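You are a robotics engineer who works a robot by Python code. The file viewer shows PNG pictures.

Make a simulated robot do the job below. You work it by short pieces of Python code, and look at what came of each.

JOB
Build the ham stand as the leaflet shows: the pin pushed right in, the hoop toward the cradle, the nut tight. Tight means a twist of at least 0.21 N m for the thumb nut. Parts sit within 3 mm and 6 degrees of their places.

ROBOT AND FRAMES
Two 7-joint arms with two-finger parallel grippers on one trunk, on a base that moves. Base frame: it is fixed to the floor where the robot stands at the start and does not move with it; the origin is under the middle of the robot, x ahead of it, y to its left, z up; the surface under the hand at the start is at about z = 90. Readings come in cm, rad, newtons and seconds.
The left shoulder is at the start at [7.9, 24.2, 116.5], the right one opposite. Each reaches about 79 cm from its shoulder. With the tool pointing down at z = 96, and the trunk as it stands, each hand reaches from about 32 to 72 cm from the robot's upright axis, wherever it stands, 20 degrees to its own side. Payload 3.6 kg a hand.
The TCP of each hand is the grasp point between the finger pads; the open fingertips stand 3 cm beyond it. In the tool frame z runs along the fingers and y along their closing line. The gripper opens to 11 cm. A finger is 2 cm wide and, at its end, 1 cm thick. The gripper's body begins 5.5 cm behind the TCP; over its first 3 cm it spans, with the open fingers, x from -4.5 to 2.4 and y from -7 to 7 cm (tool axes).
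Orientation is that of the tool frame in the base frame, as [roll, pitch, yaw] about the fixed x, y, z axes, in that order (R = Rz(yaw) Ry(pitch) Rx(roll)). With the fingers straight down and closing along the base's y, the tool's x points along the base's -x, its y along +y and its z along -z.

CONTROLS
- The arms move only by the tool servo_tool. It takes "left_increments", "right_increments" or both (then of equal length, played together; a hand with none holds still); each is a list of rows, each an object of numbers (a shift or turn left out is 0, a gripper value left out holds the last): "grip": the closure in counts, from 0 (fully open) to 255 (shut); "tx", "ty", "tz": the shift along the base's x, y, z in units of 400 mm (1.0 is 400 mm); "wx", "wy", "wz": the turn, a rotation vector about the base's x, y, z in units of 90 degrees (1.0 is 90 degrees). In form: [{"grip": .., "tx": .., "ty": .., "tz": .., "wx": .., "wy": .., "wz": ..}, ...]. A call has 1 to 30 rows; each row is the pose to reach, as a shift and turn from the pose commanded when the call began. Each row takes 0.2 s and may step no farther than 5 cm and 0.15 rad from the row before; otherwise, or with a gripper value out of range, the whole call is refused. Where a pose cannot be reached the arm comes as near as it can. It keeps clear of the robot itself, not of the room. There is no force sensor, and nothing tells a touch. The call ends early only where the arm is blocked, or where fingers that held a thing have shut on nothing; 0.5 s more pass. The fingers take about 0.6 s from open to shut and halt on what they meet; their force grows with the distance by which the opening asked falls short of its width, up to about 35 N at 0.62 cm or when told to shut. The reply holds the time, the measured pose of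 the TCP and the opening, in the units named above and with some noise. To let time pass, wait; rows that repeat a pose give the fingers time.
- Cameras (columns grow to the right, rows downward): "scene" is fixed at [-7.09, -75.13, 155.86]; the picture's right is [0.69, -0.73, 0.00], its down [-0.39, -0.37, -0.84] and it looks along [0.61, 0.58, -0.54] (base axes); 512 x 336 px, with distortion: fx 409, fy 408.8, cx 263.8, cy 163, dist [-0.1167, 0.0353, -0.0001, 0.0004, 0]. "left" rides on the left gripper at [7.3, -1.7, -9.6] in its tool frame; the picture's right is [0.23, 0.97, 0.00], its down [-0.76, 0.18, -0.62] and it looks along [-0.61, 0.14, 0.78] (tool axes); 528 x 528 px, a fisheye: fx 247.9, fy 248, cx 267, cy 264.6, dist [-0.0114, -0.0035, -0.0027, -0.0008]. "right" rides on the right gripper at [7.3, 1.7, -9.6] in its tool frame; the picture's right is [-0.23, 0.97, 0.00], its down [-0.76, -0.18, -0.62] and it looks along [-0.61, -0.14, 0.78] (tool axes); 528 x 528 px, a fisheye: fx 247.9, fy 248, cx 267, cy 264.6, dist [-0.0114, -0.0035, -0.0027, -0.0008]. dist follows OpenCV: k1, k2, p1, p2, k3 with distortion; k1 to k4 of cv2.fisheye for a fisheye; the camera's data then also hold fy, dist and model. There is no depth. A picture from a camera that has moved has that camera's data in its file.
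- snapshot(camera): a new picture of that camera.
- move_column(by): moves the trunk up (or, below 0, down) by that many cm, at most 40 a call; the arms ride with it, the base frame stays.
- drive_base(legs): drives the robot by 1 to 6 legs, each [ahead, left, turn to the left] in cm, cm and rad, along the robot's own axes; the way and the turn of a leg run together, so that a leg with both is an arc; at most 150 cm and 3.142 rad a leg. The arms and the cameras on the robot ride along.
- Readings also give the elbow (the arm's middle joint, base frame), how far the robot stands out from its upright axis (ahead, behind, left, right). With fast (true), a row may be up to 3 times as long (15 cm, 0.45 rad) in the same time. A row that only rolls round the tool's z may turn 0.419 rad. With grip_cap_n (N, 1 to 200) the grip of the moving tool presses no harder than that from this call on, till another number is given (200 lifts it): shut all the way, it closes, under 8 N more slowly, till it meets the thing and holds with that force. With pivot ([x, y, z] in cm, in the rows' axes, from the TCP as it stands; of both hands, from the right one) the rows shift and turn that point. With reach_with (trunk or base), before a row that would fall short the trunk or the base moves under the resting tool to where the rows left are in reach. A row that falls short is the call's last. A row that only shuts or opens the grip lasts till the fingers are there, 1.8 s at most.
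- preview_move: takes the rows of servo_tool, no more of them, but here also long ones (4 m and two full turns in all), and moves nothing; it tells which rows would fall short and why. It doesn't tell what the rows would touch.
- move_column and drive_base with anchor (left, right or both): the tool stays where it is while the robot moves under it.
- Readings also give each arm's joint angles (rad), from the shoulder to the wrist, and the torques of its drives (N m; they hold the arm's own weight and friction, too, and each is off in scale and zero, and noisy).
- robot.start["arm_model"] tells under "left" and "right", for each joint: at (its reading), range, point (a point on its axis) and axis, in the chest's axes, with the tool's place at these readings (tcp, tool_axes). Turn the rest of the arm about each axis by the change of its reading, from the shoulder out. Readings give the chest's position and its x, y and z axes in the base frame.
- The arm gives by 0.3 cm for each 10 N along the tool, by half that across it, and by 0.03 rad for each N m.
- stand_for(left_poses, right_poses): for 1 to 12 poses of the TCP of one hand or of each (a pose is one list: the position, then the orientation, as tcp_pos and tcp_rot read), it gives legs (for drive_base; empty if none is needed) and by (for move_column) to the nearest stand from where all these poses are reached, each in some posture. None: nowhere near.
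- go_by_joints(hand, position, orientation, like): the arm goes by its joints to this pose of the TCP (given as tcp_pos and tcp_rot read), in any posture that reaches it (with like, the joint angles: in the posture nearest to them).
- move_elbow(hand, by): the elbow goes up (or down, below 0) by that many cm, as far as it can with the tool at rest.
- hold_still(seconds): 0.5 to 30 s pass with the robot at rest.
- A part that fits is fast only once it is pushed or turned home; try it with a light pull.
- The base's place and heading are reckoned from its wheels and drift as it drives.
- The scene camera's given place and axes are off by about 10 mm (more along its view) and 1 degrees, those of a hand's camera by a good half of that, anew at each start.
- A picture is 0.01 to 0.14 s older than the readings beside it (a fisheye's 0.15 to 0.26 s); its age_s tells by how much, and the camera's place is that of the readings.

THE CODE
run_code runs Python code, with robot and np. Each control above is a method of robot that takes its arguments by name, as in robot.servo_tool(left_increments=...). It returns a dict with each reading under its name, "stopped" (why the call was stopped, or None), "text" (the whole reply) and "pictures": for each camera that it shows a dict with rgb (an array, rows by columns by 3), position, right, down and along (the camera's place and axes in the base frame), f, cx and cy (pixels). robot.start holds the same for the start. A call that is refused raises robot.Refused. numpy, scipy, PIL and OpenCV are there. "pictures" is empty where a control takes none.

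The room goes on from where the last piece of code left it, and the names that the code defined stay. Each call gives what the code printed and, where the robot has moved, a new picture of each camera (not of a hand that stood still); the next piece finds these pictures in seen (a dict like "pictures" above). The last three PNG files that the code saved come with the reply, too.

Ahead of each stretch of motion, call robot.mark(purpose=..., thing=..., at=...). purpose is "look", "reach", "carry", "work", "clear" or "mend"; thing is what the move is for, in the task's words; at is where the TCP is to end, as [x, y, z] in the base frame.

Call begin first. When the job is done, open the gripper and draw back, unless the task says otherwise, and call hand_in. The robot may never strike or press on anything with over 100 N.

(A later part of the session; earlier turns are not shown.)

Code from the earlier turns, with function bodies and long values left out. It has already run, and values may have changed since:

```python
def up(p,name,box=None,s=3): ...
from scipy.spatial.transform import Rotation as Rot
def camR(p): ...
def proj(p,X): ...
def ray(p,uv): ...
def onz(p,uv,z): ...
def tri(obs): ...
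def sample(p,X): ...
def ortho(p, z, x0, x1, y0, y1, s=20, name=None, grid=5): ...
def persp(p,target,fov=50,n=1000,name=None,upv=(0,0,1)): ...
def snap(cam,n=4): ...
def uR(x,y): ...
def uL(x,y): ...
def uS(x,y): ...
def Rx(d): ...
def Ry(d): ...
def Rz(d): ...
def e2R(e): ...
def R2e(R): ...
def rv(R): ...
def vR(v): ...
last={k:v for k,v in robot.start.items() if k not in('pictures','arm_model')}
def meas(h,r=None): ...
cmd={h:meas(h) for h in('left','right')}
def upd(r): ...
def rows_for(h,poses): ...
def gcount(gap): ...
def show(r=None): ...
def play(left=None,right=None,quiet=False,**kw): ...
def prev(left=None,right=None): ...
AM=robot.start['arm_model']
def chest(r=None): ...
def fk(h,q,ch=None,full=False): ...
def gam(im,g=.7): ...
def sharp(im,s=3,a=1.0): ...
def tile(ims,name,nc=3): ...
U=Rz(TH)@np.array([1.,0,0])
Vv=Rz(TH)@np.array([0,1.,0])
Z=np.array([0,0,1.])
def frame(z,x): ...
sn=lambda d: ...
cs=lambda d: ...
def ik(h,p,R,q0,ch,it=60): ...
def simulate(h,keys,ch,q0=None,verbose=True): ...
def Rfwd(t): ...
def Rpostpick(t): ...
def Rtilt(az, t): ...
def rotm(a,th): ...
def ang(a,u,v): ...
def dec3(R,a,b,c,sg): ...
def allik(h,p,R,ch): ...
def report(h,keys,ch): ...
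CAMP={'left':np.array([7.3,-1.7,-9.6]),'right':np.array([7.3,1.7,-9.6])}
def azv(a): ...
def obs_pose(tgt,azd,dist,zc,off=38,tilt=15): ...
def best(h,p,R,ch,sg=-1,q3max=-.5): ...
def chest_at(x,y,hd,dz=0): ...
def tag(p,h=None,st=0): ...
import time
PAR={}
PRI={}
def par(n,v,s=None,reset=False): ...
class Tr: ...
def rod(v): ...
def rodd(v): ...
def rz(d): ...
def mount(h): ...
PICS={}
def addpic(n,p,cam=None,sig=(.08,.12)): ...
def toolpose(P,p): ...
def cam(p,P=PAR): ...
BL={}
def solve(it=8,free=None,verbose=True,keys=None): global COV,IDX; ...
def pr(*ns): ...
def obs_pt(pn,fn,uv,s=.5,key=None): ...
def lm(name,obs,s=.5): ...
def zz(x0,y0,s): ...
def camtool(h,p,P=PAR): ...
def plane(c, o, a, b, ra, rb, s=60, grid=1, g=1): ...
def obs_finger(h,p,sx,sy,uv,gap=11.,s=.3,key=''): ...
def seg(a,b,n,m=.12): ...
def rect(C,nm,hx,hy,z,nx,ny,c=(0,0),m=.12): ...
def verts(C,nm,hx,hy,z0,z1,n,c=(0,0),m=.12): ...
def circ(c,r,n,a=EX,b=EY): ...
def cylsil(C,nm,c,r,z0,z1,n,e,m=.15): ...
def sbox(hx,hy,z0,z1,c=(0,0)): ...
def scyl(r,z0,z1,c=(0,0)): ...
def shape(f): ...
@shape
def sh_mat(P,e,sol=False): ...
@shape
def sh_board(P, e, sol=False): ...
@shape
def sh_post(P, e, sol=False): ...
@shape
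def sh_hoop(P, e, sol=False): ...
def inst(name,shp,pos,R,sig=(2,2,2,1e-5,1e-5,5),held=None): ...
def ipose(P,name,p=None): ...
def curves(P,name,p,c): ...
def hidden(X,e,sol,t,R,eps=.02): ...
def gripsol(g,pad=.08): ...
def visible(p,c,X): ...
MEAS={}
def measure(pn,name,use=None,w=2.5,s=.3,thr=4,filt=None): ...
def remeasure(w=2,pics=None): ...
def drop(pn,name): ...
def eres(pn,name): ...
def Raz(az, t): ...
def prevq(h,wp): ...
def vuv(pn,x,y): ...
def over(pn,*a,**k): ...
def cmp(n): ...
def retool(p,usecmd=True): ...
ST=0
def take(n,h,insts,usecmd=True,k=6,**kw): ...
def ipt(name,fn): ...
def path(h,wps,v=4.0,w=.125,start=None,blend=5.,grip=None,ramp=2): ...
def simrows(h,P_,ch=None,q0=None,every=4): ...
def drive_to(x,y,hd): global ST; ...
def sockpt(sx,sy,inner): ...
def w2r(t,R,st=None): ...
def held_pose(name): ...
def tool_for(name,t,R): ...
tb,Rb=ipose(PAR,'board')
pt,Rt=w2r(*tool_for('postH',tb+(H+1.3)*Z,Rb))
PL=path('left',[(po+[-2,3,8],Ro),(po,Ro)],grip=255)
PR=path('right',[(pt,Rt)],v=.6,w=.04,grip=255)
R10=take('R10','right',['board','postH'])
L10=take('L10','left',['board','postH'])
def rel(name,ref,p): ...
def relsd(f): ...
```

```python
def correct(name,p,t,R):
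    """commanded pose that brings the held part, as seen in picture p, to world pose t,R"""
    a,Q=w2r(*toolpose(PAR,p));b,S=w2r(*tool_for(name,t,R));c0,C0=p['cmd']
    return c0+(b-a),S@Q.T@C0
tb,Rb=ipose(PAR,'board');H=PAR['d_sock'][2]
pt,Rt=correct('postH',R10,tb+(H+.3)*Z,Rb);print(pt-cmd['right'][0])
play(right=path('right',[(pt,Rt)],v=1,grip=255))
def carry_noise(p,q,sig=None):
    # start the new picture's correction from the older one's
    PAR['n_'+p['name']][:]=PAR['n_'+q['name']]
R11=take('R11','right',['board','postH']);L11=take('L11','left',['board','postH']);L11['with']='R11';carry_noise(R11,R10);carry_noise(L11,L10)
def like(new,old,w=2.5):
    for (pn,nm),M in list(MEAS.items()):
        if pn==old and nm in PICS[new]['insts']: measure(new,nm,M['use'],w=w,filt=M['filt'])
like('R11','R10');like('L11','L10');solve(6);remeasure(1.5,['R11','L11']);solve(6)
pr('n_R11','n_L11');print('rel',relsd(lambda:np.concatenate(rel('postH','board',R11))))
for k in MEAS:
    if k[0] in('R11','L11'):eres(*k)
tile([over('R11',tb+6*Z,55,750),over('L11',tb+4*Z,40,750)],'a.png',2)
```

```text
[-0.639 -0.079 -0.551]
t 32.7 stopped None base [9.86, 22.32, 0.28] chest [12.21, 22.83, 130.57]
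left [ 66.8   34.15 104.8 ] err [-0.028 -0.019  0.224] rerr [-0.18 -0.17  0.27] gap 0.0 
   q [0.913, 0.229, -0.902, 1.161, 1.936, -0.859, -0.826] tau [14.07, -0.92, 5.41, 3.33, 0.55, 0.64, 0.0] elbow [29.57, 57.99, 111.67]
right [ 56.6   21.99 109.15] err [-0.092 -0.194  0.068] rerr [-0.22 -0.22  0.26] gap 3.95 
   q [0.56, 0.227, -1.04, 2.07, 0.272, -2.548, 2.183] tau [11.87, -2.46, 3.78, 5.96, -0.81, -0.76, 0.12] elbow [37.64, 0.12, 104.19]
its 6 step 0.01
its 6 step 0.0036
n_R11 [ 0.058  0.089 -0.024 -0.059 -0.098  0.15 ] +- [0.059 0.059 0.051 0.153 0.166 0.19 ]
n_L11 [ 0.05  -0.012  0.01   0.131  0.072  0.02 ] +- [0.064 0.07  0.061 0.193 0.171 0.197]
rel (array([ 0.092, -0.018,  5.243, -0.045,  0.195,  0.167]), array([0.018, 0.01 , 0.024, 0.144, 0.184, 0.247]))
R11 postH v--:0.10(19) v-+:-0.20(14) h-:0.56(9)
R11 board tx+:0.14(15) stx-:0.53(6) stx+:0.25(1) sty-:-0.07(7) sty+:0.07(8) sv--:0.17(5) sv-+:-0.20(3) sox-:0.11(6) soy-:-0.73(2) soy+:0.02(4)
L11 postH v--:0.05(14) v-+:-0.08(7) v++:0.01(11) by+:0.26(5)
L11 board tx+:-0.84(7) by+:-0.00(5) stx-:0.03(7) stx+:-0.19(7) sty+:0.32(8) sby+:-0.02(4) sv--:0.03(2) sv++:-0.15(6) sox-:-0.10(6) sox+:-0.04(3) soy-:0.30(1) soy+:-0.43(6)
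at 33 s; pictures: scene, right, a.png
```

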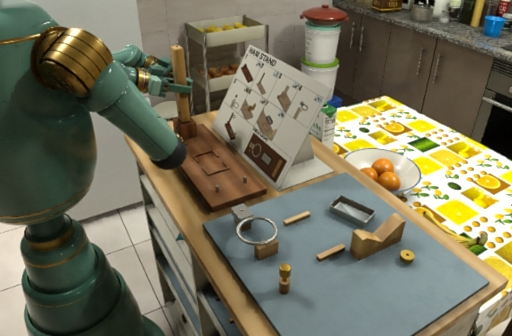

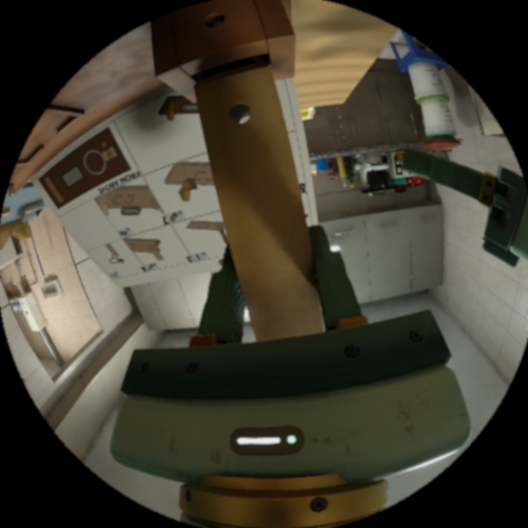

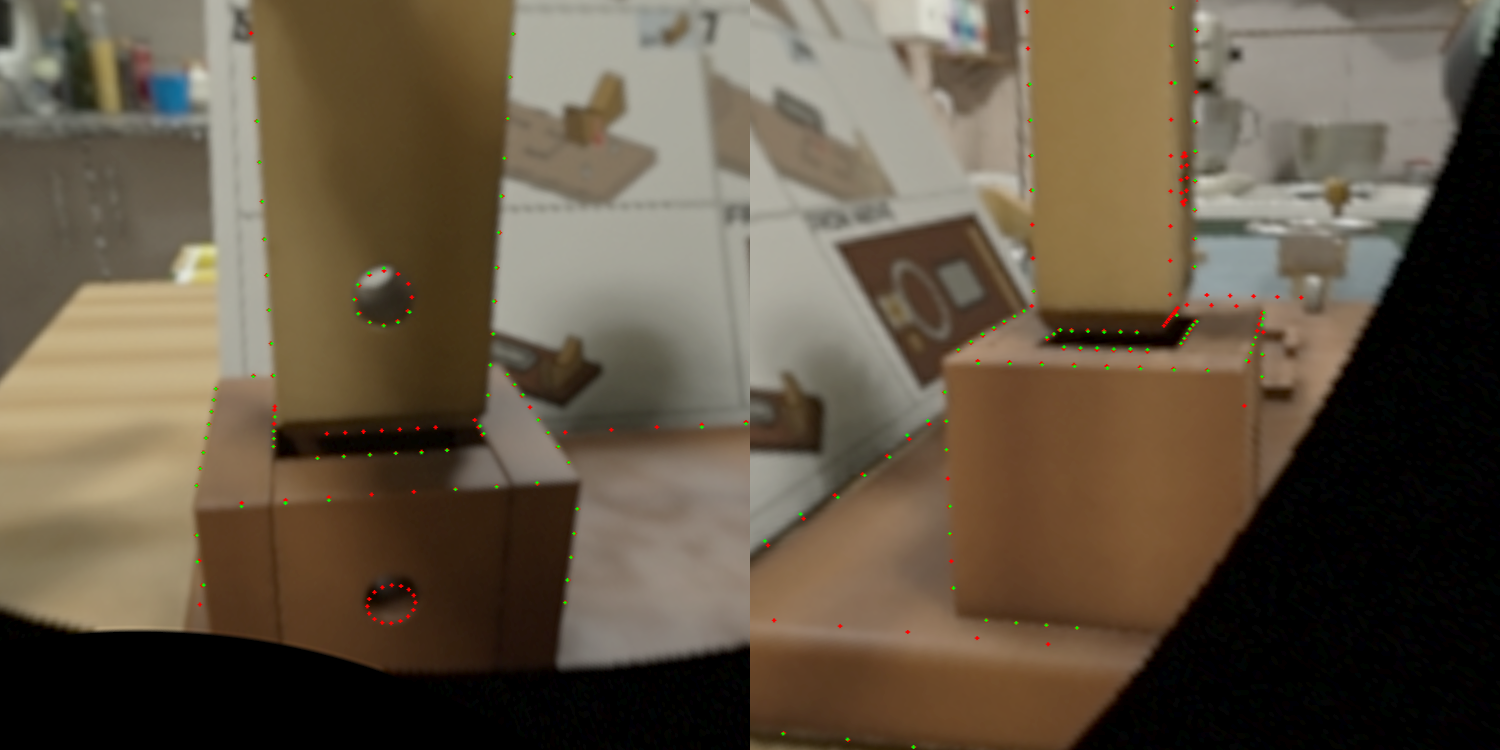

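```python
tb,Rb=ipose(PAR,'board')
p0,Rt=correct('postH',R11,tb,Rb)
robot.mark(purpose='carry',thing='post',at=p0.tolist())
play(right=[(p0+d*Z,Rt,255) for d in(5.0,4.7,4.3,3.7,2.9,2.1,1.3,.7,.25,0,-.15)])
R12=take('R12','right',['board','postH'],False);L12=take('L12','left',['board','postH']);L12['with']='R12';carry_noise(R12,R11);carry_noise(L12,L11)
tile([over('R12',tb+5*Z,55,750),over('L12',tb+6*Z,50,750)],'a.png',2)
```

```text
t 35.1 stopped None base [9.85, 22.32, 0.28] chest [12.19, 22.83, 130.57]
left [ 66.79  34.16 104.8 ] err [-0.038 -0.009  0.224] rerr [-0.06 -0.05  0.39] gap 0.0 
   q [0.913, 0.229, -0.902, 1.161, 1.936, -0.86, -0.826] tau [13.96, -1.4, 5.39, 3.78, 0.54, 0.63, 0.02] elbow [29.57, 57.99, 111.67]
right [ 56.6   22.15 103.88] err [ 0.001 -0.073  0.195] rerr [-0.05 -0.24  0.17] gap 3.95 
   q [0.531, 0.269, -1.121, 1.958, 0.182, -2.412, 2.26] tau [9.81, -1.93, 3.59, 6.1, -0.73, -0.62, 0.07] elbow [36.78, -1.17, 103.81]
at 35 s; pictures: scene, right, a.png
```

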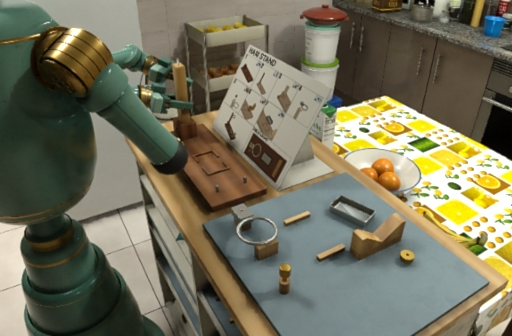

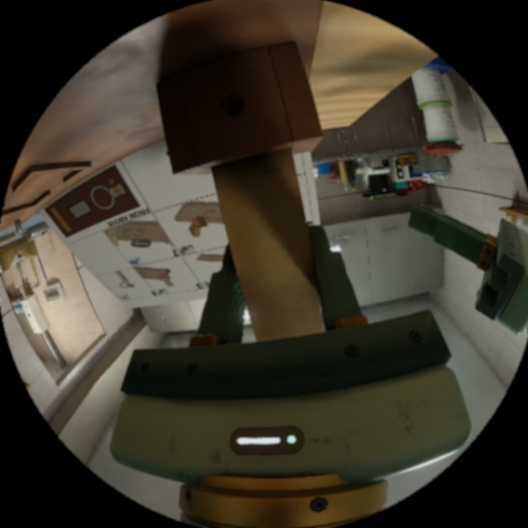

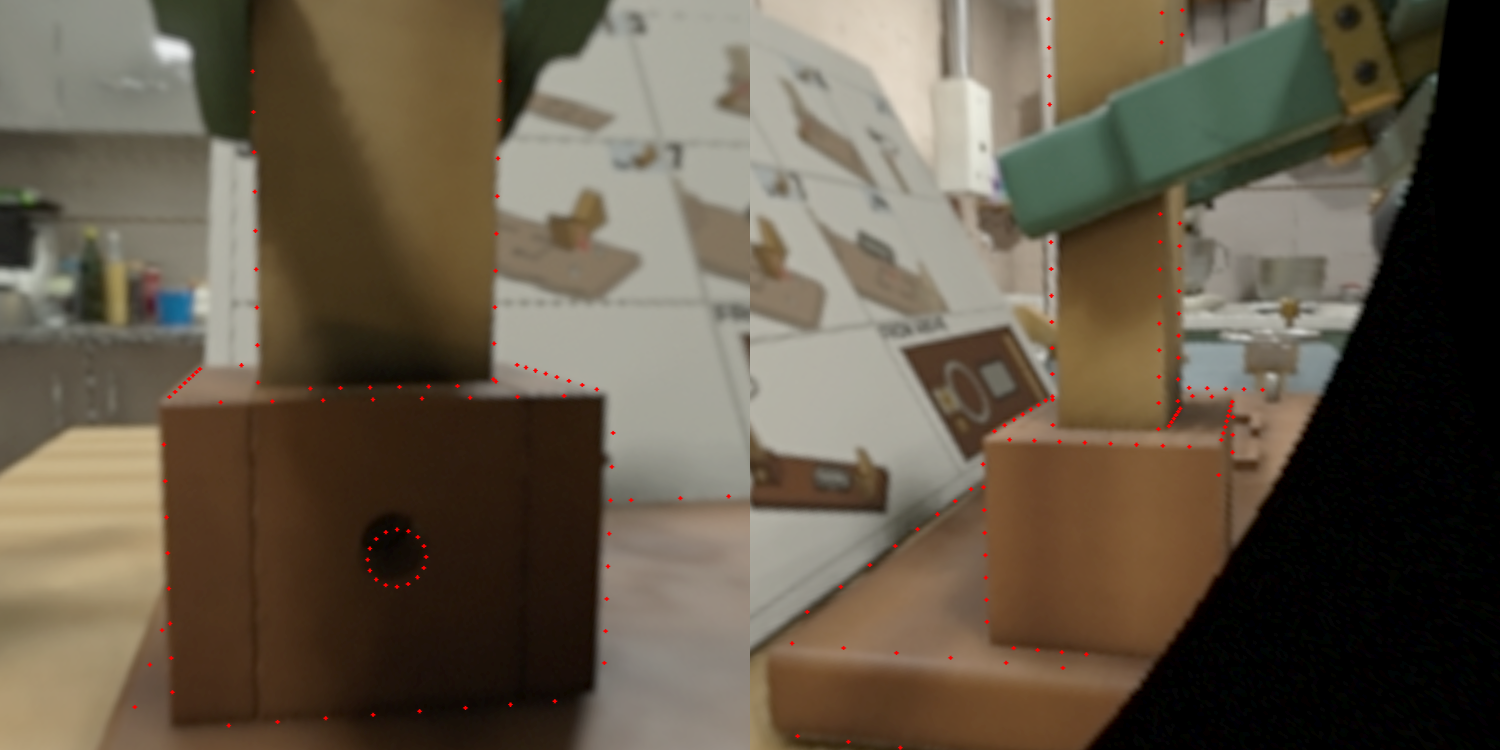

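```python
R12['rgb0']=R12['rgb'];X_=snap('right',30);R12['rgb']=np.clip(X_['rgb'].astype(float)*1.8,0,255).astype(np.uint8)
PAR['d_shole'][:]=[2.7,.55]
measure('R12','board','st|sv|sb|hole',w=3.5,thr=3);measure('R12','postH','v',w=2.5);like('L12','L11');solve(6);remeasure(2,['R12','L12']);solve(6);remeasure(1.5,['R12','L12']);solve(6)
pr('n_R12','n_L12','d_shole','d_sock','d_post','st1');print('rel',relsd(lambda:np.concatenate(rel('postH','board',R12))))
for k in MEAS:
    if k[0] in('R12','L12'):eres(*k)
tb,Rb=ipose(PAR,'board')
b=plane(cam(R12),tb-Rb[:,0]*PAR['d_sock'][0]/2,-Rb[:,1],Z,(-1.5,1.5),(1.2,4.2),250,grid=0);b=np.clip(b.astype(float)*2.5,0,255).astype(np.uint8)
tile([over('R12',tb+4*Z,55,750),b],'a.png',2)
```

```text
its 6 step 0.0054
its 5 step 0.0029
its 4 step 0.0024
n_R12 [-0.045  0.018  0.007  0.025 -0.099 -0.24 ] +- [0.05  0.051 0.044 0.154 0.156 0.196]
n_L12 [ 0.087 -0.062  0.018  0.261  0.219  0.005] +- [0.059 0.063 0.057 0.183 0.174 0.184]
d_shole [2.674 0.522] +- [0.02  0.012]
d_sock [5.305 6.736 4.945 2.617 4.1  ] +- [0.019 0.02  0.016 0.019 0.016]
d_post [ 2.544  3.977 22.829  2.714  0.494] +- [0.013 0.011 0.049 0.015 0.005]
st1 [-0.515 -0.544 -0.203  0.108  0.349 -0.066] +- [0.13  0.227 0.109 0.122 0.109 0.201]
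rel (array([ 0.023,  0.02 ,  0.025,  0.23 ,  0.043, -0.444]), array([0.021, 0.011, 0.018, 0.126, 0.173, 0.249]))
R12 board stx-:0.01(5) stx+:0.13(1) sty-:0.03(6) sty+:0.18(8) sbx-:0.50(3) sv--:0.11(8) sv-+:-0.18(8) hole:0.06(11)
R12 postH v--:0.19(12) v-+:-0.26(8)
L12 postH v--:0.18(7) v-+:-0.15(5) v++:0.04(8)
L12 board tx+:-0.41(8) by+:0.08(4) stx-:0.29(4) stx+:0.04(8) sty+:0.26(8) sby+:-0.06(4) sv--:0.16(2) sv++:-0.12(5) sox-:0.08(3) soy+:-0.06(6)
at 35 s; pictures: a.png
```

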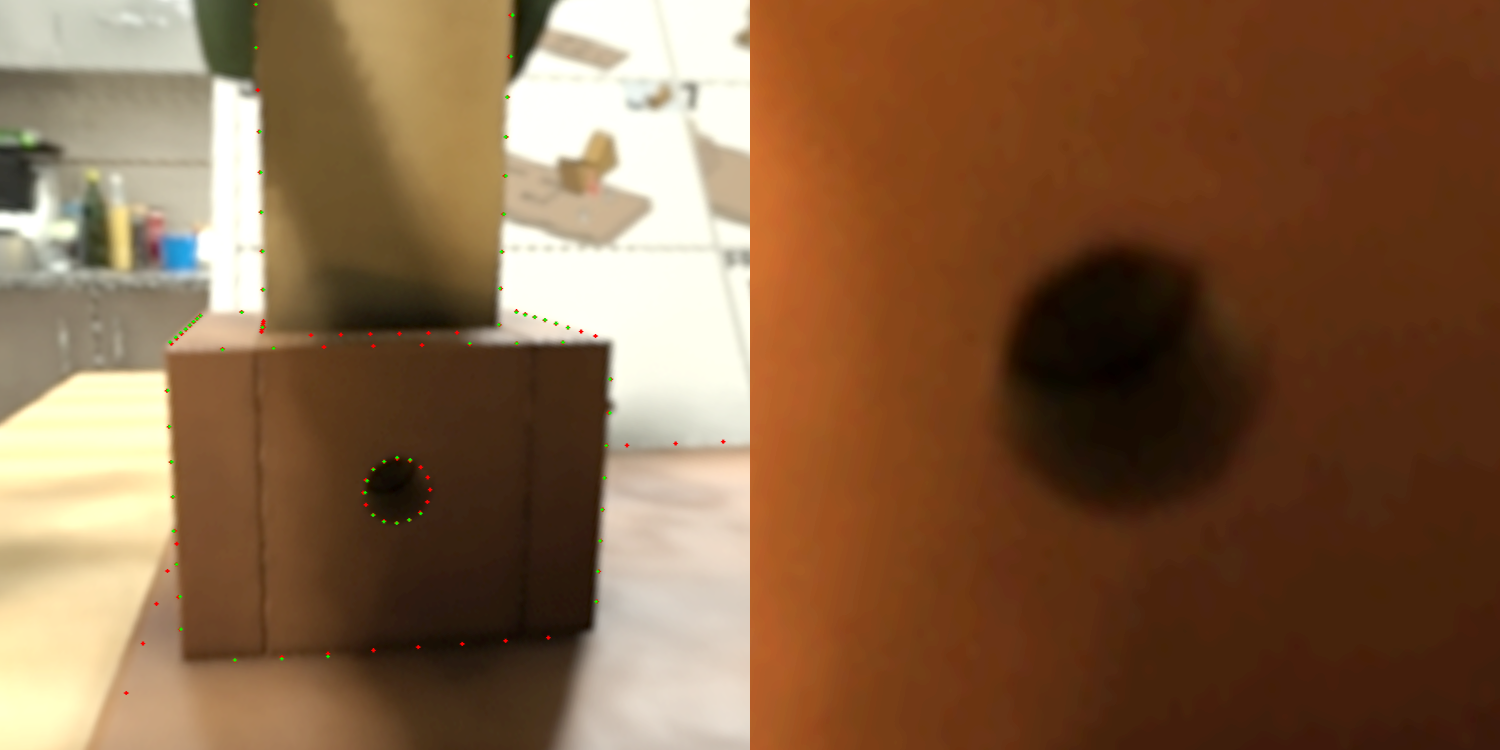

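```python
@shape
def sh_pin(P,e,sol=False):   # origin on the head's top, z up
    hr,hh,sr,sl=P['d_pin'];C={}
    if sol: return [scyl(hr,-hh,0),scyl(sr,-hh-sl,-hh)]
    C['top']=circ([0,0,0],hr-.03,24);C['und']=circ([0,0,-hh],hr-.03,24);cylsil(C,'h',(0,0),hr,-hh,0,6,e);cylsil(C,'s',(0,0),sr,-hh-sl+.3,-hh,16,e,.04)
    C['end']=circ([0,0,-hh-sl],sr-.15,12);return C
@shape
def sh_holder(P,e,sol=False):
    r,z1,z0=P['d_holder'];C={}
    if sol: return [scyl(r,-z0,-z1)]
    C['top']=circ([0,0,-z1],r,16);C['bot']=circ([0,0,-z0],r,16);cylsil(C,'h',(0,0),r,-z0,-z1,6,e);return C
par('d_pin',[1.05,2,.45,5],[.2,.4,.05,.6]);par('d_holder',[1,3.6,7],.5)
inst('pin0','pin',PAR['x_pintop'],np.eye(3),sig=(1,1,1,1,1,1e-5));inst('holder','holder',PAR['x_pintop'],np.eye(3),sig=(1,1,1e-5,1e-5,1e-5,1e-5))
for n in('S','R0','L0','R2','R5'):
    PICS[n]['insts']+=['pin0','holder'];measure(n,'pin0','top|h',w=2,s=.4);measure(n,'holder','h',w=2,s=.4)
solve(5);remeasure(1.5,['S','R0','L0','R2','R5']);solve(5);pr('p_pin0','p_holder','d_pin','d_holder','p_hoop0')
tile([over(n,PAR['p_pin0'][:3]-3.3*Z,f,500) for n,f in(('S',7),('L0',12),('R5',28))],'a.png',3)
def uvz(X): X=np.atleast_2d(X)-np.r_[PAR['p_board'][:2],0];return np.c_[X@U,X@Vv,X[:,2]]
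def obst():
    o={}
    def bx(n,c,hu,hv,z1): c=uvz(np.r_[c[:2],0])[0];o[n]=(np.array([c[0]-hu,c[1]-hv,80]),np.array([c[0]+hu,c[1]+hv,z1]))
    o['table']=(np.array([-17,-93,80.]),np.array([35,12,90.6]));o['board']=(np.array([-8,-37.4,80.]),np.array([8,4.2,92.1]))
    o['post']=(np.array([-1.3,-2,80.]),np.array([1.3,2,117.]));o['socket']=(np.array([-2.7,-3.4,80.]),np.array([2.7,3.4,97.]))
    bx('pin',PAR['p_pin0'],1,1,97.7);bx('hoop',[40,-26],4.5,7,95.5);bx('cradle',[57,-47],7,2,97);bx('tray',[63,-37],4,5,93)
    return o
OB=obst()
def clearance(h,P_,q0=None,ch=None,skip=(),gap=7):
    q=np.array(q0 if q0 is not None else last[h+'_joint angles']);ch=ch or chest();res={}
    off=PAR['st%d'%ST][:3] if ST else 0
    for i,(p,R,_) in enumerate(P_):
        q,e,m,P=ik(h,p,R,q,ch,25);s=np.linspace(0,1,6)[:,None]
        parts={'upper':(P[1]+s*(P[3]-P[1]),5.5),'fore':(P[3]+s*(P[5]-P[3]),5.5),'wrist':(P[5]+s*8*R[:,2],5),'cam':((p+R@(CAMP[h]+[1.5,0,-1.5]))[None],3.5),
         'body':(p+np.array([[x,y,z] for x in(-4.5,2.4) for y in(-7,-3.5,0,3.5,7) for z in(-5.5,-10)])@R.T,0),'fing':(p+np.array([[0,y*(gap/2+.5),z] for y in(-1,1) for z in(2.2,0,-3)])@R.T,1)}
        for pn,(X,r) in parts.items():
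            W=uvz(X+off)
            for on,(lo,hi) in OB.items():
                d=np.linalg.norm(np.maximum(0,np.maximum(lo-W,W-hi)),axis=1).min()-r
                if d<res.get((pn,on),(99,))[0]: res[(pn,on)]=(round(float(d),1),i)
            zc=np.clip(90+((W[:,0]-9)*.53+(W[:,2]-90)*.85)*.85,90,116);d=np.linalg.norm(W-np.c_[9+(zc-90)*.62,np.clip(W[:,1],-37,7),zc],axis=1).min()-r
            if d<res.get((pn,'leaflet'),(99,))[0]: res[(pn,'leaflet')]=(round(float(d),1),i)
    print('  clear:',[(k,v) for k,v in sorted(res.items(),key=lambda x:x[1]) if v[0]<6 and k[1] not in skip][:8])
TP=50
dP=np.array([-sn(TP),0,cs(TP)]);eP=np.array([cs(TP),0,sn(TP)])
headc=(np.array([-1,0,3])@dP+.2-1.0)*dP+(np.array([-.92,0,3])@eP-.1)*eP;print('head centre in tool',headc)
p0,R0_=cmd['right']
for az in(-165,-150,-135):
    Rg=Rtilt(az,TP);pgp=w2r(PAR['p_pin0'][:3]-1.0*Z-Rg@headc,Rg)[0]
    wp=[(p0-5*U+2*Z,R0_),(np.array([47,2,112.]),Raz(5,55)),(np.array([40,-25,110.]),Raz(az+175,110)),(pgp+6*Z,Rg)]
    P_=path('right',wp,grip=gcount(6));print(az,pgp);simrows('right',P_);clearance('right',P_);print(prevq('right',P_[:30]))
```

```text
its 5 step 0.0158
its 5 step 0.0046
p_pin0 [ 33.908 -41.406  97.736  -0.241   0.096   0.   ] +- [0.058 0.054 0.085 0.738 0.881 0.   ]
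p_holder [ 33.898 -41.471  97.727   0.      0.      0.   ] +- [0.064 0.06  0.    0.    0.    0.   ]
d_pin [1.036 1.999 0.45  5.   ] +- [0.01 0.4  0.05 0.6 ]
d_holder [1.049 3.6   6.998] +- [0.012 0.5   0.5  ]
p_hoop0 [ 41.273 -21.755  95.514   0.      0.     -0.822] +- [0.049 0.05  0.067 0.    0.    0.251]
head centre in tool [-0.418  0.     2.449]
-165 [ 36.031 -40.411  99.106]
   3 [ 0.31  0.28 -0.95  2.36  0.27 -2.56  2.02] elbow [ 31.  -3. 101.] wrist [ 34.  21. 117.]
   7 [ 0.08  0.76 -0.13  2.51  1.73 -2.86  2.26] elbow [ 30. -19. 108.] wrist [ 43.   2. 122.]
   11 [-0.49  0.97  0.82  2.51  2.3  -2.54  1.7 ] elbow [ 22. -28. 116.] wrist [ 42. -12. 129.]
   15 [-1.07  1.08  1.23  2.15  2.61 -2.67  1.36] elbow [ 18. -30. 124.] wrist [ 46. -22. 128.]
   19 [-1.15  1.22  1.1   1.61  2.64 -2.86  1.09] elbow [ 22. -31. 126.] wrist [ 51. -34. 122.]
   21 [-1.15  1.27  0.94  1.45  2.51 -2.86  0.92] elbow [ 23. -31. 126.] wrist [ 50. -37. 118.]
  rows 22 err 0.454 margin 0.00 maxdq 0.82
  clear: [(('fing', 'post'), (1.0, 0)), (('body', 'post'), (4.5, 0)), (('upper', 'table'), (5.0, 3)), (('fore', 'table'), (5.0, 3)), (('fing', 'socket'), (5.2, 0)), (('fing', 'pin'), (5.3, 20)), (('cam', 'table'), (5.4, 0))]
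right hand would fall short: row 6, 7, 8, 9, 10, 11, 12, 13, 14, 15, 16, 17, 18, 19, 20, 21, 22 (row 6: joint 4 at its end (1 is at the shoulder); short by 4.0 cm and 0.122 rad; another posture of the arm reaches the last pose; with reach_with the robot looks for a place from which the rows are in reach)
-150 [ 35.87  -40.023  99.104]
   3 [ 0.3   0.28 -0.94  2.37  0.28 -2.56  2.02] elbow [ 31.  -3. 101.] wrist [ 34.  21. 117.]
   7 [ 0.05  0.75 -0.07  2.51  1.77 -2.86  2.23] elbow [ 29. -20. 108.] wrist [ 43.   1. 122.]
   11 [-0.49  0.97  0.82  2.51  2.31 -2.56  1.59] elbow [ 22. -28. 116.] wrist [ 42. -12. 129.]
   15 [-1.06  1.07  1.21  2.21  2.57 -2.69  1.19] elbow [ 18. -30. 124.] wrist [ 45. -21. 128.]
   19 [-1.15  1.16  1.08  1.78  2.45 -2.86  0.91] elbow [ 20. -31. 126.] wrist [ 49. -30. 122.]
   21 [-1.15  1.18  0.96  1.65  2.3  -2.86  0.77] elbow [ 21. -31. 126.] wrist [ 49. -33. 118.]
  rows 22 err 0.455 margin 0.00 maxdq 0.81
  clear: [(('fing', 'post'), (1.0, 0)), (('body', 'post'), (4.5, 0)), (('upper', 'table'), (5.0, 3)), (('fore', 'table'), (5.0, 3)), (('fing', 'socket'), (5.2, 0)), (('fing', 'pin'), (5.3, 21)), (('cam', 'table'), (5.4, 0))]
right hand would fall short: row 5, 6, 7, 8, 9, 10, 11, 12, 13, 14, 15, 16, 17, 18, 19, 20, 21, 22 (row 5: joint 4 at its end (1 is at the shoulder); short by 0.6 cm and 0.017 rad; another posture of the arm reaches the last pose; with reach_with the robot looks for a place from which the rows are in reach)
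-135 [ 35.615 -39.691  99.102]
   3 [ 0.3   0.28 -0.94  2.37  0.28 -2.56  2.02] elbow [ 31.  -3. 101.] wrist [ 34.  21. 117.]
   7 [ 0.06  0.75 -0.09  2.51  1.76 -2.86  2.23] elbow [ 29. -19. 107.] wrist [ 43.   1. 122.]
   11 [-0.43  0.95  0.76  2.51  2.26 -2.56  1.53] elbow [ 22. -27. 115.] wrist [ 42. -11. 129.]
   15 [-0.94  1.05  1.15  2.33  2.5  -2.67  1.07] elbow [ 18. -30. 122.] wrist [ 44. -18. 129.]
   19 [-1.15  1.07  1.12  2.03  2.36 -2.86  0.78] elbow [ 18. -31. 125.] wrist [ 46. -25. 123.]
   22 [-1.13  1.08  0.96  1.84  2.02 -2.8   0.52] elbow [ 18. -30. 124.] wrist [ 46. -29. 117.]
  rows 23 err 0.456 margin 0.00 maxdq 0.80
  clear: [(('fing', 'post'), (1.0, 0)), (('body', 'post'), (4.5, 0)), (('upper', 'table'), (5.0, 3)), (('fore', 'table'), (5.0, 3)), (('fing', 'socket'), (5.2, 0)), (('cam', 'table'), (5.4, 0)), (('fing', 'pin'), (5.4, 22))]
right hand would fall short: row 5, 6, 7, 8, 9, 10, 11, 12, 13, 14, 15, 16, 17, 18, 19, 20, 21, 22, 23 (row 5: joint 4 at its end (1 is at the shoulder); short by 0.5 cm and 0.017 rad; another posture of the arm reaches the last pose; with reach_with the robot looks for a place from which the rows are in reach)
at 35 s; pictures: scene, a.png
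```

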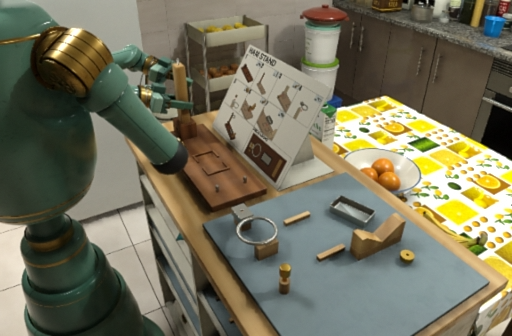

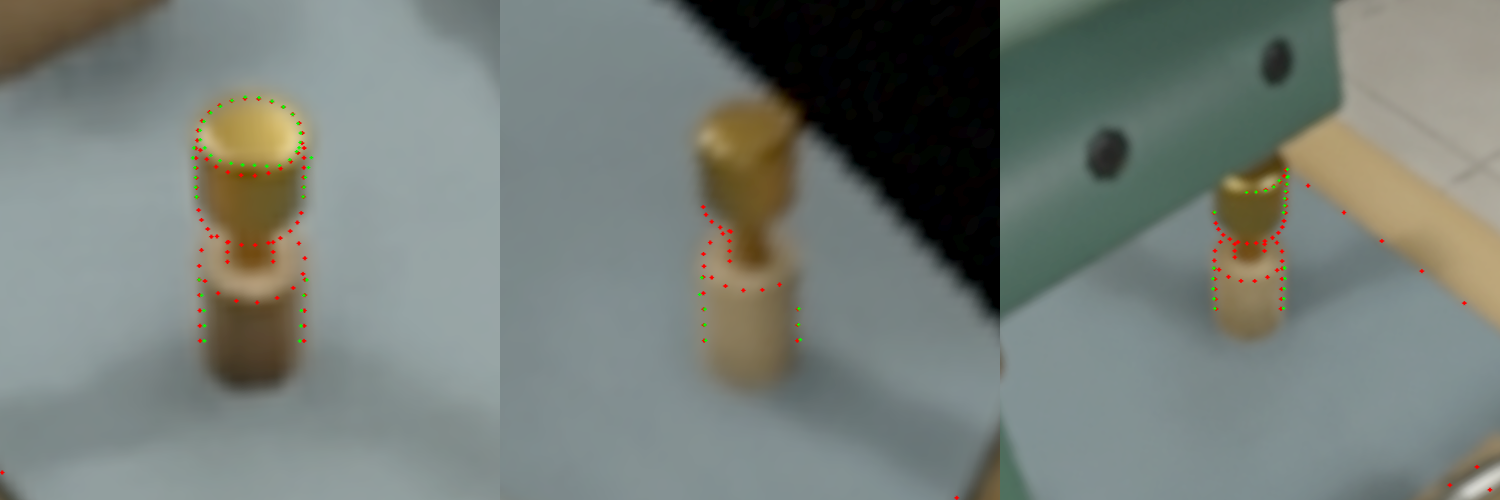

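```python
def nearq(h,p,R,qref,ch=None,wm=1.):
    q,mg,d,E=allik(h,p,R,ch or chest())
    if not len(q): print('no ik',d);return None
    return q[np.argmin(((q-qref)**2).sum(1)+wm*20*np.clip(.4-mg,0,1)**2)]
def jway(h,qa,qb,n=6,ch=None,bump=(0,0,0)):
    out=[]
    for s in np.arange(1,n)/n:
        p,R=fk(h,np.array(qa)+s*(np.array(qb)-qa),ch);out.append((p+np.array(bump)*4*s*(1-s),Rot.from_matrix(R).as_matrix()))
    return out
qn=np.array(last['right_joint angles'])
pb=p0-5.5*U+1.5*Z;qb=nearq('right',pb,R0_,qn);print(qb)
for az in(-150,-135,-120):
    Rg=Rtilt(az,TP);pgp=w2r(PAR['p_pin0'][:3]-1.0*Z-Rg@headc,Rg)[0];ppre=pgp+5*Z-2*Rg[:,2]
    qg=nearq('right',ppre,Rg,[.6,1.8,-1.4,1.7,1.7,-1.6,.1]);print(az,qg)
    jw=jway('right',qb,qg);print([w[0].round(0) for w in jw])
    P_=path('right',[(pb,R0_)]+jw+[(ppre,Rg)],grip=gcount(6));qe=simrows('right',P_);clearance('right',P_);print(prevq('right',P_[:30]))
```

```text
[ 0.392  0.146 -1.107  2.037  0.041 -2.506  2.189]
-150 [ 0.469  1.849 -1.17   1.641  2.142 -2.003  0.303]
[array([54., 15., 95.]), array([54.,  2., 88.]), array([ 52., -12.,  87.]), array([ 47., -25.,  90.]), array([ 42., -34.,  97.])]
   3 [ 0.39  0.24 -1.1   2.04  0.17 -2.51  2.11] elbow [ 33.  -2. 102.] wrist [ 35.  26. 110.]
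   7 [ 0.38  0.45 -1.09  1.98  0.41 -2.41  1.83] elbow [ 34.  -8. 103.] wrist [ 39.  21. 105.]
   11 [ 0.37  0.69 -1.06  1.93  0.69 -2.35  1.55] elbow [ 34. -14. 106.] wrist [ 43.  13. 101.]
   15 [ 0.33  0.95 -1.    1.87  1.03 -2.3   1.25] elbow [ 34. -21. 111.] wrist [ 47.   2. 100.]
   19 [ 0.27  1.26 -0.93  1.8   1.43 -2.23  0.94] elbow [ 33. -27. 119.] wrist [ 50. -11. 103.]
   23 [ 0.18  1.67 -0.91  1.71  1.88 -2.    0.53] elbow [ 31. -29. 131.] wrist [ 51. -25. 111.]
   26 [ 0.2   1.89 -1.01  1.64  2.15 -1.87  0.24] elbow [ 30. -29. 138.] wrist [ 50. -32. 118.]
  rows 27 err 0.000 margin 0.33 maxdq 0.14
  clear: [(('wrist', 'board'), (-2.8, 15)), (('cam', 'table'), (-1.4, 11)), (('wrist', 'table'), (-1.3, 15)), (('wrist', 'hoop'), (-1.1, 20)), (('fing', 'socket'), (-1.0, 5)), (('fing', 'board'), (-1.0, 7)), (('fing', 'table'), (-1.0, 8)), (('fing', 'hoop'), (-1.0, 18))]
every row is in reach
-135 [ 0.473  1.921 -1.22   1.85   1.903 -1.864  0.209]
[array([54., 16., 96.]), array([54.,  3., 90.]), array([ 52., -11.,  88.]), array([ 48., -23.,  91.]), array([ 42., -33.,  97.])]
   3 [ 0.39  0.25 -1.11  2.05  0.17 -2.5   2.11] elbow [ 33.  -2. 102.] wrist [ 35.  26. 110.]
   7 [ 0.4   0.48 -1.12  2.02  0.4  -2.4   1.83] elbow [ 34.  -9. 104.] wrist [ 39.  20. 105.]
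   11 [ 0.41  0.74 -1.13  1.99  0.67 -2.31  1.54] elbow [ 35. -16. 108.] wrist [ 42.  12. 102.]
   15 [ 0.4   1.02 -1.11  1.97  0.97 -2.2   1.21] elbow [ 35. -22. 113.] wrist [ 46.   2. 102.]
   19 [ 0.37  1.35 -1.09  1.93  1.31 -2.09  0.85] elbow [ 33. -27. 122.] wrist [ 48. -10. 104.]
   23 [ 0.34  1.74 -1.09  1.89  1.69 -1.89  0.44] elbow [ 30. -30. 133.] wrist [ 48. -22. 112.]
   26 [ 0.36  1.94 -1.15  1.85  1.9  -1.8   0.19] elbow [ 28. -29. 139.] wrist [ 47. -28. 118.]
  rows 27 err 0.000 margin 0.33 maxdq 0.12
  clear: [(('wrist', 'board'), (-1.3, 15)), (('fing', 'socket'), (-1.0, 5)), (('fing', 'board'), (-1.0, 7)), (('fing', 'table'), (-1.0, 8)), (('fing', 'hoop'), (-1.0, 18)), (('cam', 'table'), (-0.7, 10)), (('fing', 'post'), (-0.4, 5)), (('body', 'table'), (0.0, 9))]
every row is in reach
-120 [ 0.519  1.989 -1.319  2.035  1.635 -1.744  0.127]
[array([54., 16., 97.]), array([55.,  5., 91.]), array([53., -9., 90.]), array([ 49., -22.,  92.]), array([ 43., -32.,  98.])]
   3 [ 0.4   0.26 -1.12  2.06  0.16 -2.5   2.11] elbow [ 33.  -2. 102.] wrist [ 35.  26. 110.]
   7 [ 0.43  0.51 -1.16  2.05  0.39 -2.39  1.83] elbow [ 35.  -9. 104.] wrist [ 38.  20. 106.]
   11 [ 0.46  0.79 -1.21  2.05  0.62 -2.27  1.53] elbow [ 36. -16. 109.] wrist [ 41.  11. 103.]
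   15 [ 0.48  1.09 -1.24  2.05  0.87 -2.13  1.18] elbow [ 35. -23. 115.] wrist [ 44.   2. 103.]
   19 [ 0.48  1.43 -1.25  2.06  1.15 -1.98  0.78] elbow [ 33. -28. 124.] wrist [ 45. -10. 106.]
   23 [ 0.47  1.8  -1.26  2.06  1.46 -1.81  0.36] elbow [ 28. -30. 135.] wrist [ 45. -20. 113.]
   26 [ 0.48  1.99 -1.3   2.04  1.63 -1.72  0.13] elbow [ 26. -29. 140.] wrist [ 43. -26. 118.]
  rows 27 err 0.000 margin 0.33 maxdq 0.11
  clear: [(('fing', 'socket'), (-1.0, 5)), (('fing', 'board'), (-1.0, 8)), (('fing', 'table'), (-1.0, 9)), (('fing', 'hoop'), (-1.0, 19)), (('fing', 'post'), (-0.4, 5)), (('body', 'board'), (0.0, 9)), (('cam', 'table'), (-0.0, 10)), (('body', 'table'), (0.0, 10))]
every row is in reach
at 35 s; pictures: scene
```

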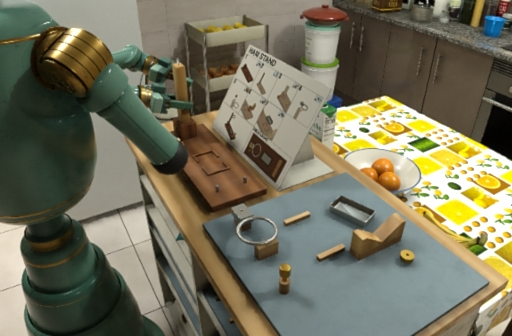

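```python
for az in(-135,-120):
    Rg=Rtilt(az,TP);pgp=w2r(PAR['p_pin0'][:3]-1.0*Z-Rg@headc,Rg)[0];ppre=pgp+4*Z-2*Rg[:,2]
    qg=nearq('right',ppre,Rg,[.6,1.8,-1.4,1.7,1.7,-1.6,.1])
    jw=jway('right',qb,qg)
    wp=[(pb,R0_),([51,13,104],jw[0][1]),([53,2,103],jw[1][1]),([52,-10,102.5],jw[2][1]),([48,-22,102.5],jw[3][1]),(ppre,Rg)]
    P_=path('right',wp,grip=gcount(6));print(az);qe=simrows('right',P_);clearance('right',P_);print(prevq('right',P_[:30]))
    simrows('right',path('right',[(pgp,Rg),(pgp+6*Z,Rg)],start=(ppre,Rg)),q0=qe)
```

```text
-135
   3 [ 0.37  0.23 -1.07  2.15  0.17 -2.57  2.05] elbow [ 32.  -1. 101.] wrist [ 34.  25. 112.]
   7 [ 0.22  0.39 -0.84  2.35  0.37 -2.61  1.57] elbow [ 30.  -8. 102.] wrist [ 36.  18. 114.]
   11 [ 0.08  0.45 -0.46  2.4   0.64 -2.68  1.07] elbow [ 27. -11. 102.] wrist [ 41.  11. 115.]
   15 [-0.03  0.36 -0.    2.35  0.79 -2.81  0.5 ] elbow [ 24. -11. 101.] wrist [ 45.   2. 116.]
   19 [-0.03  0.27  0.46  2.22  0.69 -2.84 -0.14] elbow [ 23.  -9. 101.] wrist [ 48.  -9. 116.]
   23 [ 0.1   0.32  0.93  1.95  0.46 -2.8  -0.68] elbow [ 27. -11. 102.] wrist [ 47. -24. 117.]
   25 [ 0.12  0.37  1.02  1.84  0.34 -2.73 -0.83] elbow [ 28. -12. 102.] wrist [ 47. -28. 117.]
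  rows 26 err 0.000 margin 0.02 maxdq 0.17
  clear: [(('fing', 'post'), (1.0, 0)), (('fing', 'hoop'), (2.3, 18)), (('fing', 'socket'), (3.8, 6)), (('body', 'post'), (4.6, 0)), (('fing', 'pin'), (4.8, 25)), (('fing', 'board'), (5.0, 14)), (('upper', 'table'), (5.1, 4)), (('fore', 'table'), (5.1, 4))]
every row is in reach
   3 [ 0.12  0.36  1.07  1.82  0.23 -2.6  -0.96] elbow [ 27. -12. 102.] wrist [ 46. -29. 116.]
   4 [ 0.15  0.37  1.08  1.84  0.19 -2.6  -1.01] elbow [ 28. -12. 103.] wrist [ 46. -29. 117.]
  rows 5 err 0.000 margin 0.20 maxdq 0.09
-120
   3 [ 0.37  0.25 -1.08  2.16  0.17 -2.56  2.05] elbow [ 32.  -2. 101.] wrist [ 34.  25. 112.]
   7 [ 0.24  0.49 -0.89  2.38  0.4  -2.57  1.59] elbow [ 31. -10. 103.] wrist [ 36.  16. 114.]
   11 [ 0.11  0.7  -0.55  2.44  0.76 -2.6   1.18] elbow [ 29. -17. 106.] wrist [ 40.   8. 115.]
   15 [-0.15  0.94 -0.16  2.41  1.17 -2.66  0.9 ] elbow [ 27. -24. 112.] wrist [ 43.  -1. 116.]
   19 [-0.8   1.14  0.49  2.29  1.45 -2.51  0.58] elbow [ 22. -30. 121.] wrist [ 44. -12. 116.]
   23 [-1.02  0.96  0.87  2.05  1.69 -2.71  0.26] elbow [ 15. -29. 121.] wrist [ 43. -24. 117.]
   24 [-1.04  0.96  0.89  2.02  1.7  -2.72  0.24] elbow [ 15. -29. 122.] wrist [ 43. -26. 117.]
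  rows 25 err 0.000 margin 0.07 maxdq 0.23
  clear: [(('fing', 'post'), (1.0, 0)), (('fing', 'hoop'), (2.1, 17)), (('fing', 'socket'), (3.7, 5)), (('body', 'post'), (4.6, 0)), (('fing', 'pin'), (4.8, 23)), (('fing', 'board'), (4.9, 14)), (('cam', 'table'), (5.2, 0)), (('upper', 'table'), (5.3, 3))]
every row is in reach
   3 [-0.95  0.87  0.88  1.99  1.58 -2.7   0.1 ] elbow [ 14. -28. 119.] wrist [ 43. -27. 116.]
   4 [-1.    0.9   0.93  2.01  1.65 -2.73  0.14] elbow [ 14. -29. 120.] wrist [ 43. -27. 117.]
  rows 5 err 0.000 margin 0.13 maxdq 0.16
at 35 s; pictures: scene
```

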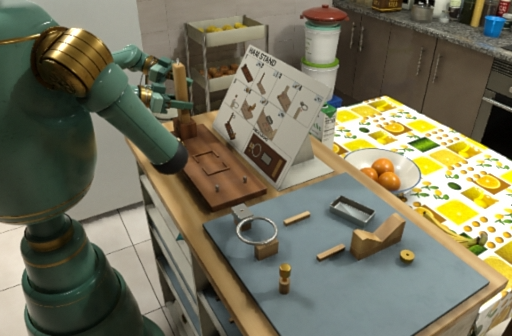

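```python
def bfk(h,q,ch):
    m=AM[h];N=len(q);R=np.tile(ch[1],(N,1,1));t=np.tile(ch[0],(N,1));P=[];Ax=[]
    for i in range(7):
        a=np.array(m['axis'][i]);a=a/np.linalg.norm(a);p=np.array(m['point'][i])
        pi=R@p+t;P.append(pi);Ax.append(R@a);R=R@rotm(a,q[:,i]-m['at'][i]);t=pi-R@p
    return R@np.array(m['tcp'])+t,R@Rot.from_matrix(np.array(m['tool_axes']).T).as_matrix(),np.stack(P,1),np.stack(Ax,1)
def bclear(h,p,R,P,gap,skip,held):
    s=np.linspace(0,1,5)[None,:,None]
    T=[[0,0,-15,5],[0,0,-11,5],list(CAMP[h]+[1.5,0,-1.5])+[3.5]]+[[x,y,z,0] for x in(-4.5,2.4) for y in(-7,0,7) for z in(-5.5,-10)]+[[0,y*(gap/2+.5),z,1] for y in(-1,1) for z in(2.2,-1.5)]+list(held)
    T=np.array(T,float)
    X=np.concatenate([P[:,3:4]+s*(P[:,5:6]-P[:,3:4]),p[:,None]+np.einsum('nij,kj->nki',R,T[:,:3])],1);r=np.r_[[5.5]*5,T[:,3]]
    W=uvz(X.reshape(-1,3)+(PAR['st%d'%ST][:3] if ST else 0)).reshape(X.shape)
    zc=np.clip(90+((W[...,0]-9)*.53+(W[...,2]-90)*.85)*.85,90,116);d=np.linalg.norm(W-np.stack([9+(zc-90)*.62,np.clip(W[...,1],-37,7),zc],-1),axis=-1)
    for on,(lo,hi) in OB.items():
        if on not in skip:
            e=np.maximum(lo-W,W-hi);d=np.minimum(d,np.linalg.norm(np.maximum(0,e),axis=-1)+np.minimum(0,e.max(-1)))
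    return (d-r).min(1)
def plan(h,pre,post,init,gap=6,skip=(),held=(),q0=None,start=None,ch=None,clr=4,N=120,its=22,mgn=.35,qend=None,sig=(5,.3)):
    ch=ch or chest();q0=np.array(q0 if q0 is not None else last[h+'_joint angles'],float);start=start or cmd[h];rg=np.array(AM[h]['range']);K=len(init)
    rng=np.random.default_rng(0);mu=np.zeros((K,6));sd=np.tile([sig[0]]*3+[sig[1]]*3,(K,1)).astype(float);bestx=mu.copy()
    fx=lambda w:(np.tile(np.array(w[0],float),(N,1)),np.tile(w[1],(N,1,1)))
    for it in range(its):
        x=mu+sd*rng.standard_normal((N,K,6));x[0]=bestx;x[1]=mu
        W=[fx(w) for w in [start]+pre]+[(np.array(init[k][0],float)+x[:,k,:3],Rot.from_rotvec(x[:,k,3:]).as_matrix()@init[k][1]) for k in range(K)]+[fx(w) for w in post]
        q=np.tile(q0,(N,1));cost=np.zeros(N);prevd=None
        for j,(a,b) in enumerate(zip(W,W[1:])):
            w=Rot.from_matrix(b[1]@np.swapaxes(a[1],1,2)).as_rotvec();D=np.c_[(b[0]-a[0])/4,w/.125];Ln=np.linalg.norm(D,axis=1)+1e-9;cost+=Ln
            if prevd is not None: cost+=1.5*(1-(D/Ln[:,None]*prevd).sum(1))
            prevd=D/Ln[:,None];free=len(pre)<=j<=len(pre)+K;n=7 if free else 2
            for s in np.arange(1,n+1)/n:
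                p=a[0]+s*(b[0]-a[0]);R=Rot.from_rotvec(s*w).as_matrix()@a[1];qo=q.copy()
                for k in range(2):
                    t,Q,P,Ax=bfk(h,q,ch);E=R@np.swapaxes(Q,1,2)
                    e=np.c_[(p-t)/30,.5*np.stack([E[:,2,1]-E[:,1,2],E[:,0,2]-E[:,2,0],E[:,1,0]-E[:,0,1]],1)]
                    Jt=np.concatenate([np.cross(Ax,t[:,None]-P)/30,Ax],2)
                    q=q+np.clip((Jt@np.linalg.solve(np.swapaxes(Jt,1,2)@Jt+2e-4*np.eye(6),e[...,None]))[...,0],-.6,.6)
                mg=np.minimum(q-rg[:,0],rg[:,1]-q);mg[:,3]+=.2
                cost+=100*(np.clip(mgn-mg,0,1)**2).sum(1)+.6*np.linalg.norm(q-qo,axis=1)+30*np.clip(np.linalg.norm(e,axis=1)-.04,0,1)
                if free: cost+=.6*np.clip(clr-bclear(h,p,R,P,gap,skip,held),0,20)**2
        o=np.argsort(cost)[:N//7];bestx=x[o[0]].copy();sd=.45*sd+.55*np.sqrt(((x[o]-mu)**2).mean(0));mu=x[o].mean(0)
    mid=[(np.array(init[k][0],float)+bestx[k,:3],vR(bestx[k,3:])@init[k][1]) for k in range(K)]
    print('cost %.1f'%cost[o[0]],[m[0].round(0) for m in mid]);return pre+mid+post
PL_={}
for az in(-150,-135,-120,-105):
    t0=time.time()
    Rg=Rtilt(az,TP);pgp=w2r(PAR['p_pin0'][:3]-1.0*Z-Rg@headc,Rg)[0];ppre=pgp+2*Z-4*Rg[:,2]
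    jw=jway('right',qb,nearq('right',ppre,Rg,[.6,1.8,-1.4,1.7,1.7,-1.6,.1]))
    wp=plan('right',[(pb,R0_)],[(ppre,Rg)],[([56,3,106],jw[0][1]),([52,-22,103],jw[2][1])]);PL_[az]=wp
    P_=path('right',wp,grip=gcount(6));print(az,time.time()-t0);qe=simrows('right',P_,every=5);clearance('right',P_);print(prevq('right',P_[:30]))
```

```text
cost 41.2 [array([ 55., -11., 100.]), array([ 51., -23., 103.])]
-150 1.7873151302337646
   4 [ 0.28  0.39 -0.88  2.32  0.39 -2.51  1.95] elbow [ 31.  -7. 102.] wrist [ 37.  19. 114.]
   9 [ 0.05  0.9  -0.27  2.37  1.17 -2.31  1.46] elbow [ 30. -22. 110.] wrist [ 45.   1. 117.]
   14 [-0.4   1.33  0.27  2.05  1.77 -2.19  0.95] elbow [ 29. -29. 123.] wrist [ 53. -13. 120.]
   19 [-0.98  1.27  0.78  1.7   2.24 -2.72  0.8 ] elbow [ 24. -31. 125.] wrist [ 52. -28. 117.]
   21 [-1.07  1.28  0.81  1.6   2.26 -2.76  0.74] elbow [ 24. -31. 126.] wrist [ 51. -31. 116.]
  rows 22 err 0.000 margin 0.08 maxdq 0.17
  clear: [(('fing', 'post'), (0.4, 3)), (('body', 'post'), (3.8, 5)), (('fing', 'board'), (3.8, 11)), (('fing', 'hoop'), (3.8, 15)), (('fing', 'socket'), (4.0, 4)), (('fing', 'leaflet'), (4.6, 11)), (('fing', 'pin'), (4.9, 21)), (('cam', 'table'), (5.2, 0))]
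every row is in reach
cost 41.1 [array([ 55., -10., 100.]), array([ 51., -22., 103.])]
-135 1.7575902938842773
   4 [ 0.29  0.4  -0.89  2.32  0.39 -2.5   1.94] elbow [ 32.  -7. 102.] wrist [ 37.  19. 114.]
   9 [ 0.09  0.94 -0.34  2.38  1.15 -2.26  1.45] elbow [ 31. -23. 111.] wrist [ 45.   2. 117.]
   14 [-0.58  1.41  0.37  2.12  1.72 -2.05  0.89] elbow [ 29. -30. 126.] wrist [ 51. -12. 120.]
   19 [-1.01  1.19  0.82  1.89  2.08 -2.73  0.68] elbow [ 22. -31. 124.] wrist [ 49. -25. 117.]
   21 [-1.09  1.17  0.84  1.83  2.05 -2.76  0.59] elbow [ 21. -31. 125.] wrist [ 48. -27. 116.]
  rows 22 err 0.000 margin 0.06 maxdq 0.31
  clear: [(('fing', 'post'), (0.5, 3)), (('fing', 'hoop'), (3.5, 15)), (('fing', 'board'), (3.8, 11)), (('fing', 'socket'), (3.9, 4)), (('body', 'post'), (3.9, 5)), (('fing', 'leaflet'), (4.7, 12)), (('fing', 'pin'), (4.7, 21)), (('cam', 'table'), (5.2, 0))]
every row is in reach
cost 41.3 [array([ 55., -11., 100.]), array([ 50., -23., 104.])]
-120 1.698880672454834
   4 [ 0.3   0.38 -0.91  2.3   0.36 -2.51  1.95] elbow [ 32.  -7. 102.] wrist [ 37.  19. 114.]
   9 [ 0.1   0.88 -0.36  2.41  1.09 -2.33  1.48] elbow [ 31. -21. 110.] wrist [ 44.   3. 117.]
   14 [-0.47  1.39  0.24  2.2   1.57 -2.05  0.92] elbow [ 29. -29. 125.] wrist [ 50. -10. 120.]
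   19 [-0.94  1.1   0.79  2.09  1.86 -2.67  0.56] elbow [ 20. -30. 122.] wrist [ 47. -20. 118.]
   22 [-1.04  1.    0.84  2.03  1.75 -2.73  0.33] elbow [ 16. -30. 122.] wrist [ 44. -24. 116.]
  rows 23 err 0.000 margin 0.08 maxdq 0.28
  clear: [(('fing', 'post'), (0.6, 3)), (('fing', 'hoop'), (3.8, 15)), (('fing', 'board'), (3.9, 11)), (('fing', 'socket'), (4.0, 4)), (('body', 'post'), (4.0, 5)), (('fing', 'leaflet'), (4.6, 12)), (('fing', 'pin'), (4.6, 22)), (('cam', 'table'), (5.2, 0))]
every row is in reach
cost 41.5 [array([ 55., -11., 100.]), array([ 49., -20., 104.])]
-105 1.7209687232971191
   4 [ 0.32  0.36 -0.95  2.29  0.34 -2.51  1.95] elbow [ 32.  -6. 102.] wrist [ 36.  20. 114.]
   9 [ 0.14  0.79 -0.45  2.44  1.04 -2.42  1.49] elbow [ 31. -19. 108.] wrist [ 43.   6. 117.]
   14 [-0.09  1.29 -0.15  2.25  1.46 -2.09  0.91] elbow [ 30. -28. 121.] wrist [ 49.  -6. 118.]
   19 [-0.88  1.05  0.72  2.26  1.71 -2.59  0.45] elbow [ 19. -30. 121.] wrist [ 44. -16. 119.]
   23 [-0.91  0.74  0.84  2.19  1.26 -2.55 -0.24] elbow [ 11. -26. 117.] wrist [ 39. -22. 116.]
  rows 24 err 0.000 margin 0.06 maxdq 0.33
  clear: [(('fing', 'post'), (0.6, 4)), (('fing', 'board'), (3.7, 13)), (('fing', 'hoop'), (3.8, 17)), (('fing', 'socket'), (4.0, 5)), (('body', 'post'), (4.5, 0)), (('fing', 'pin'), (4.6, 23)), (('fing', 'leaflet'), (4.8, 13)), (('cam', 'table'), (5.2, 0))]
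every row is in reach
at 35 s; pictures: scene
```

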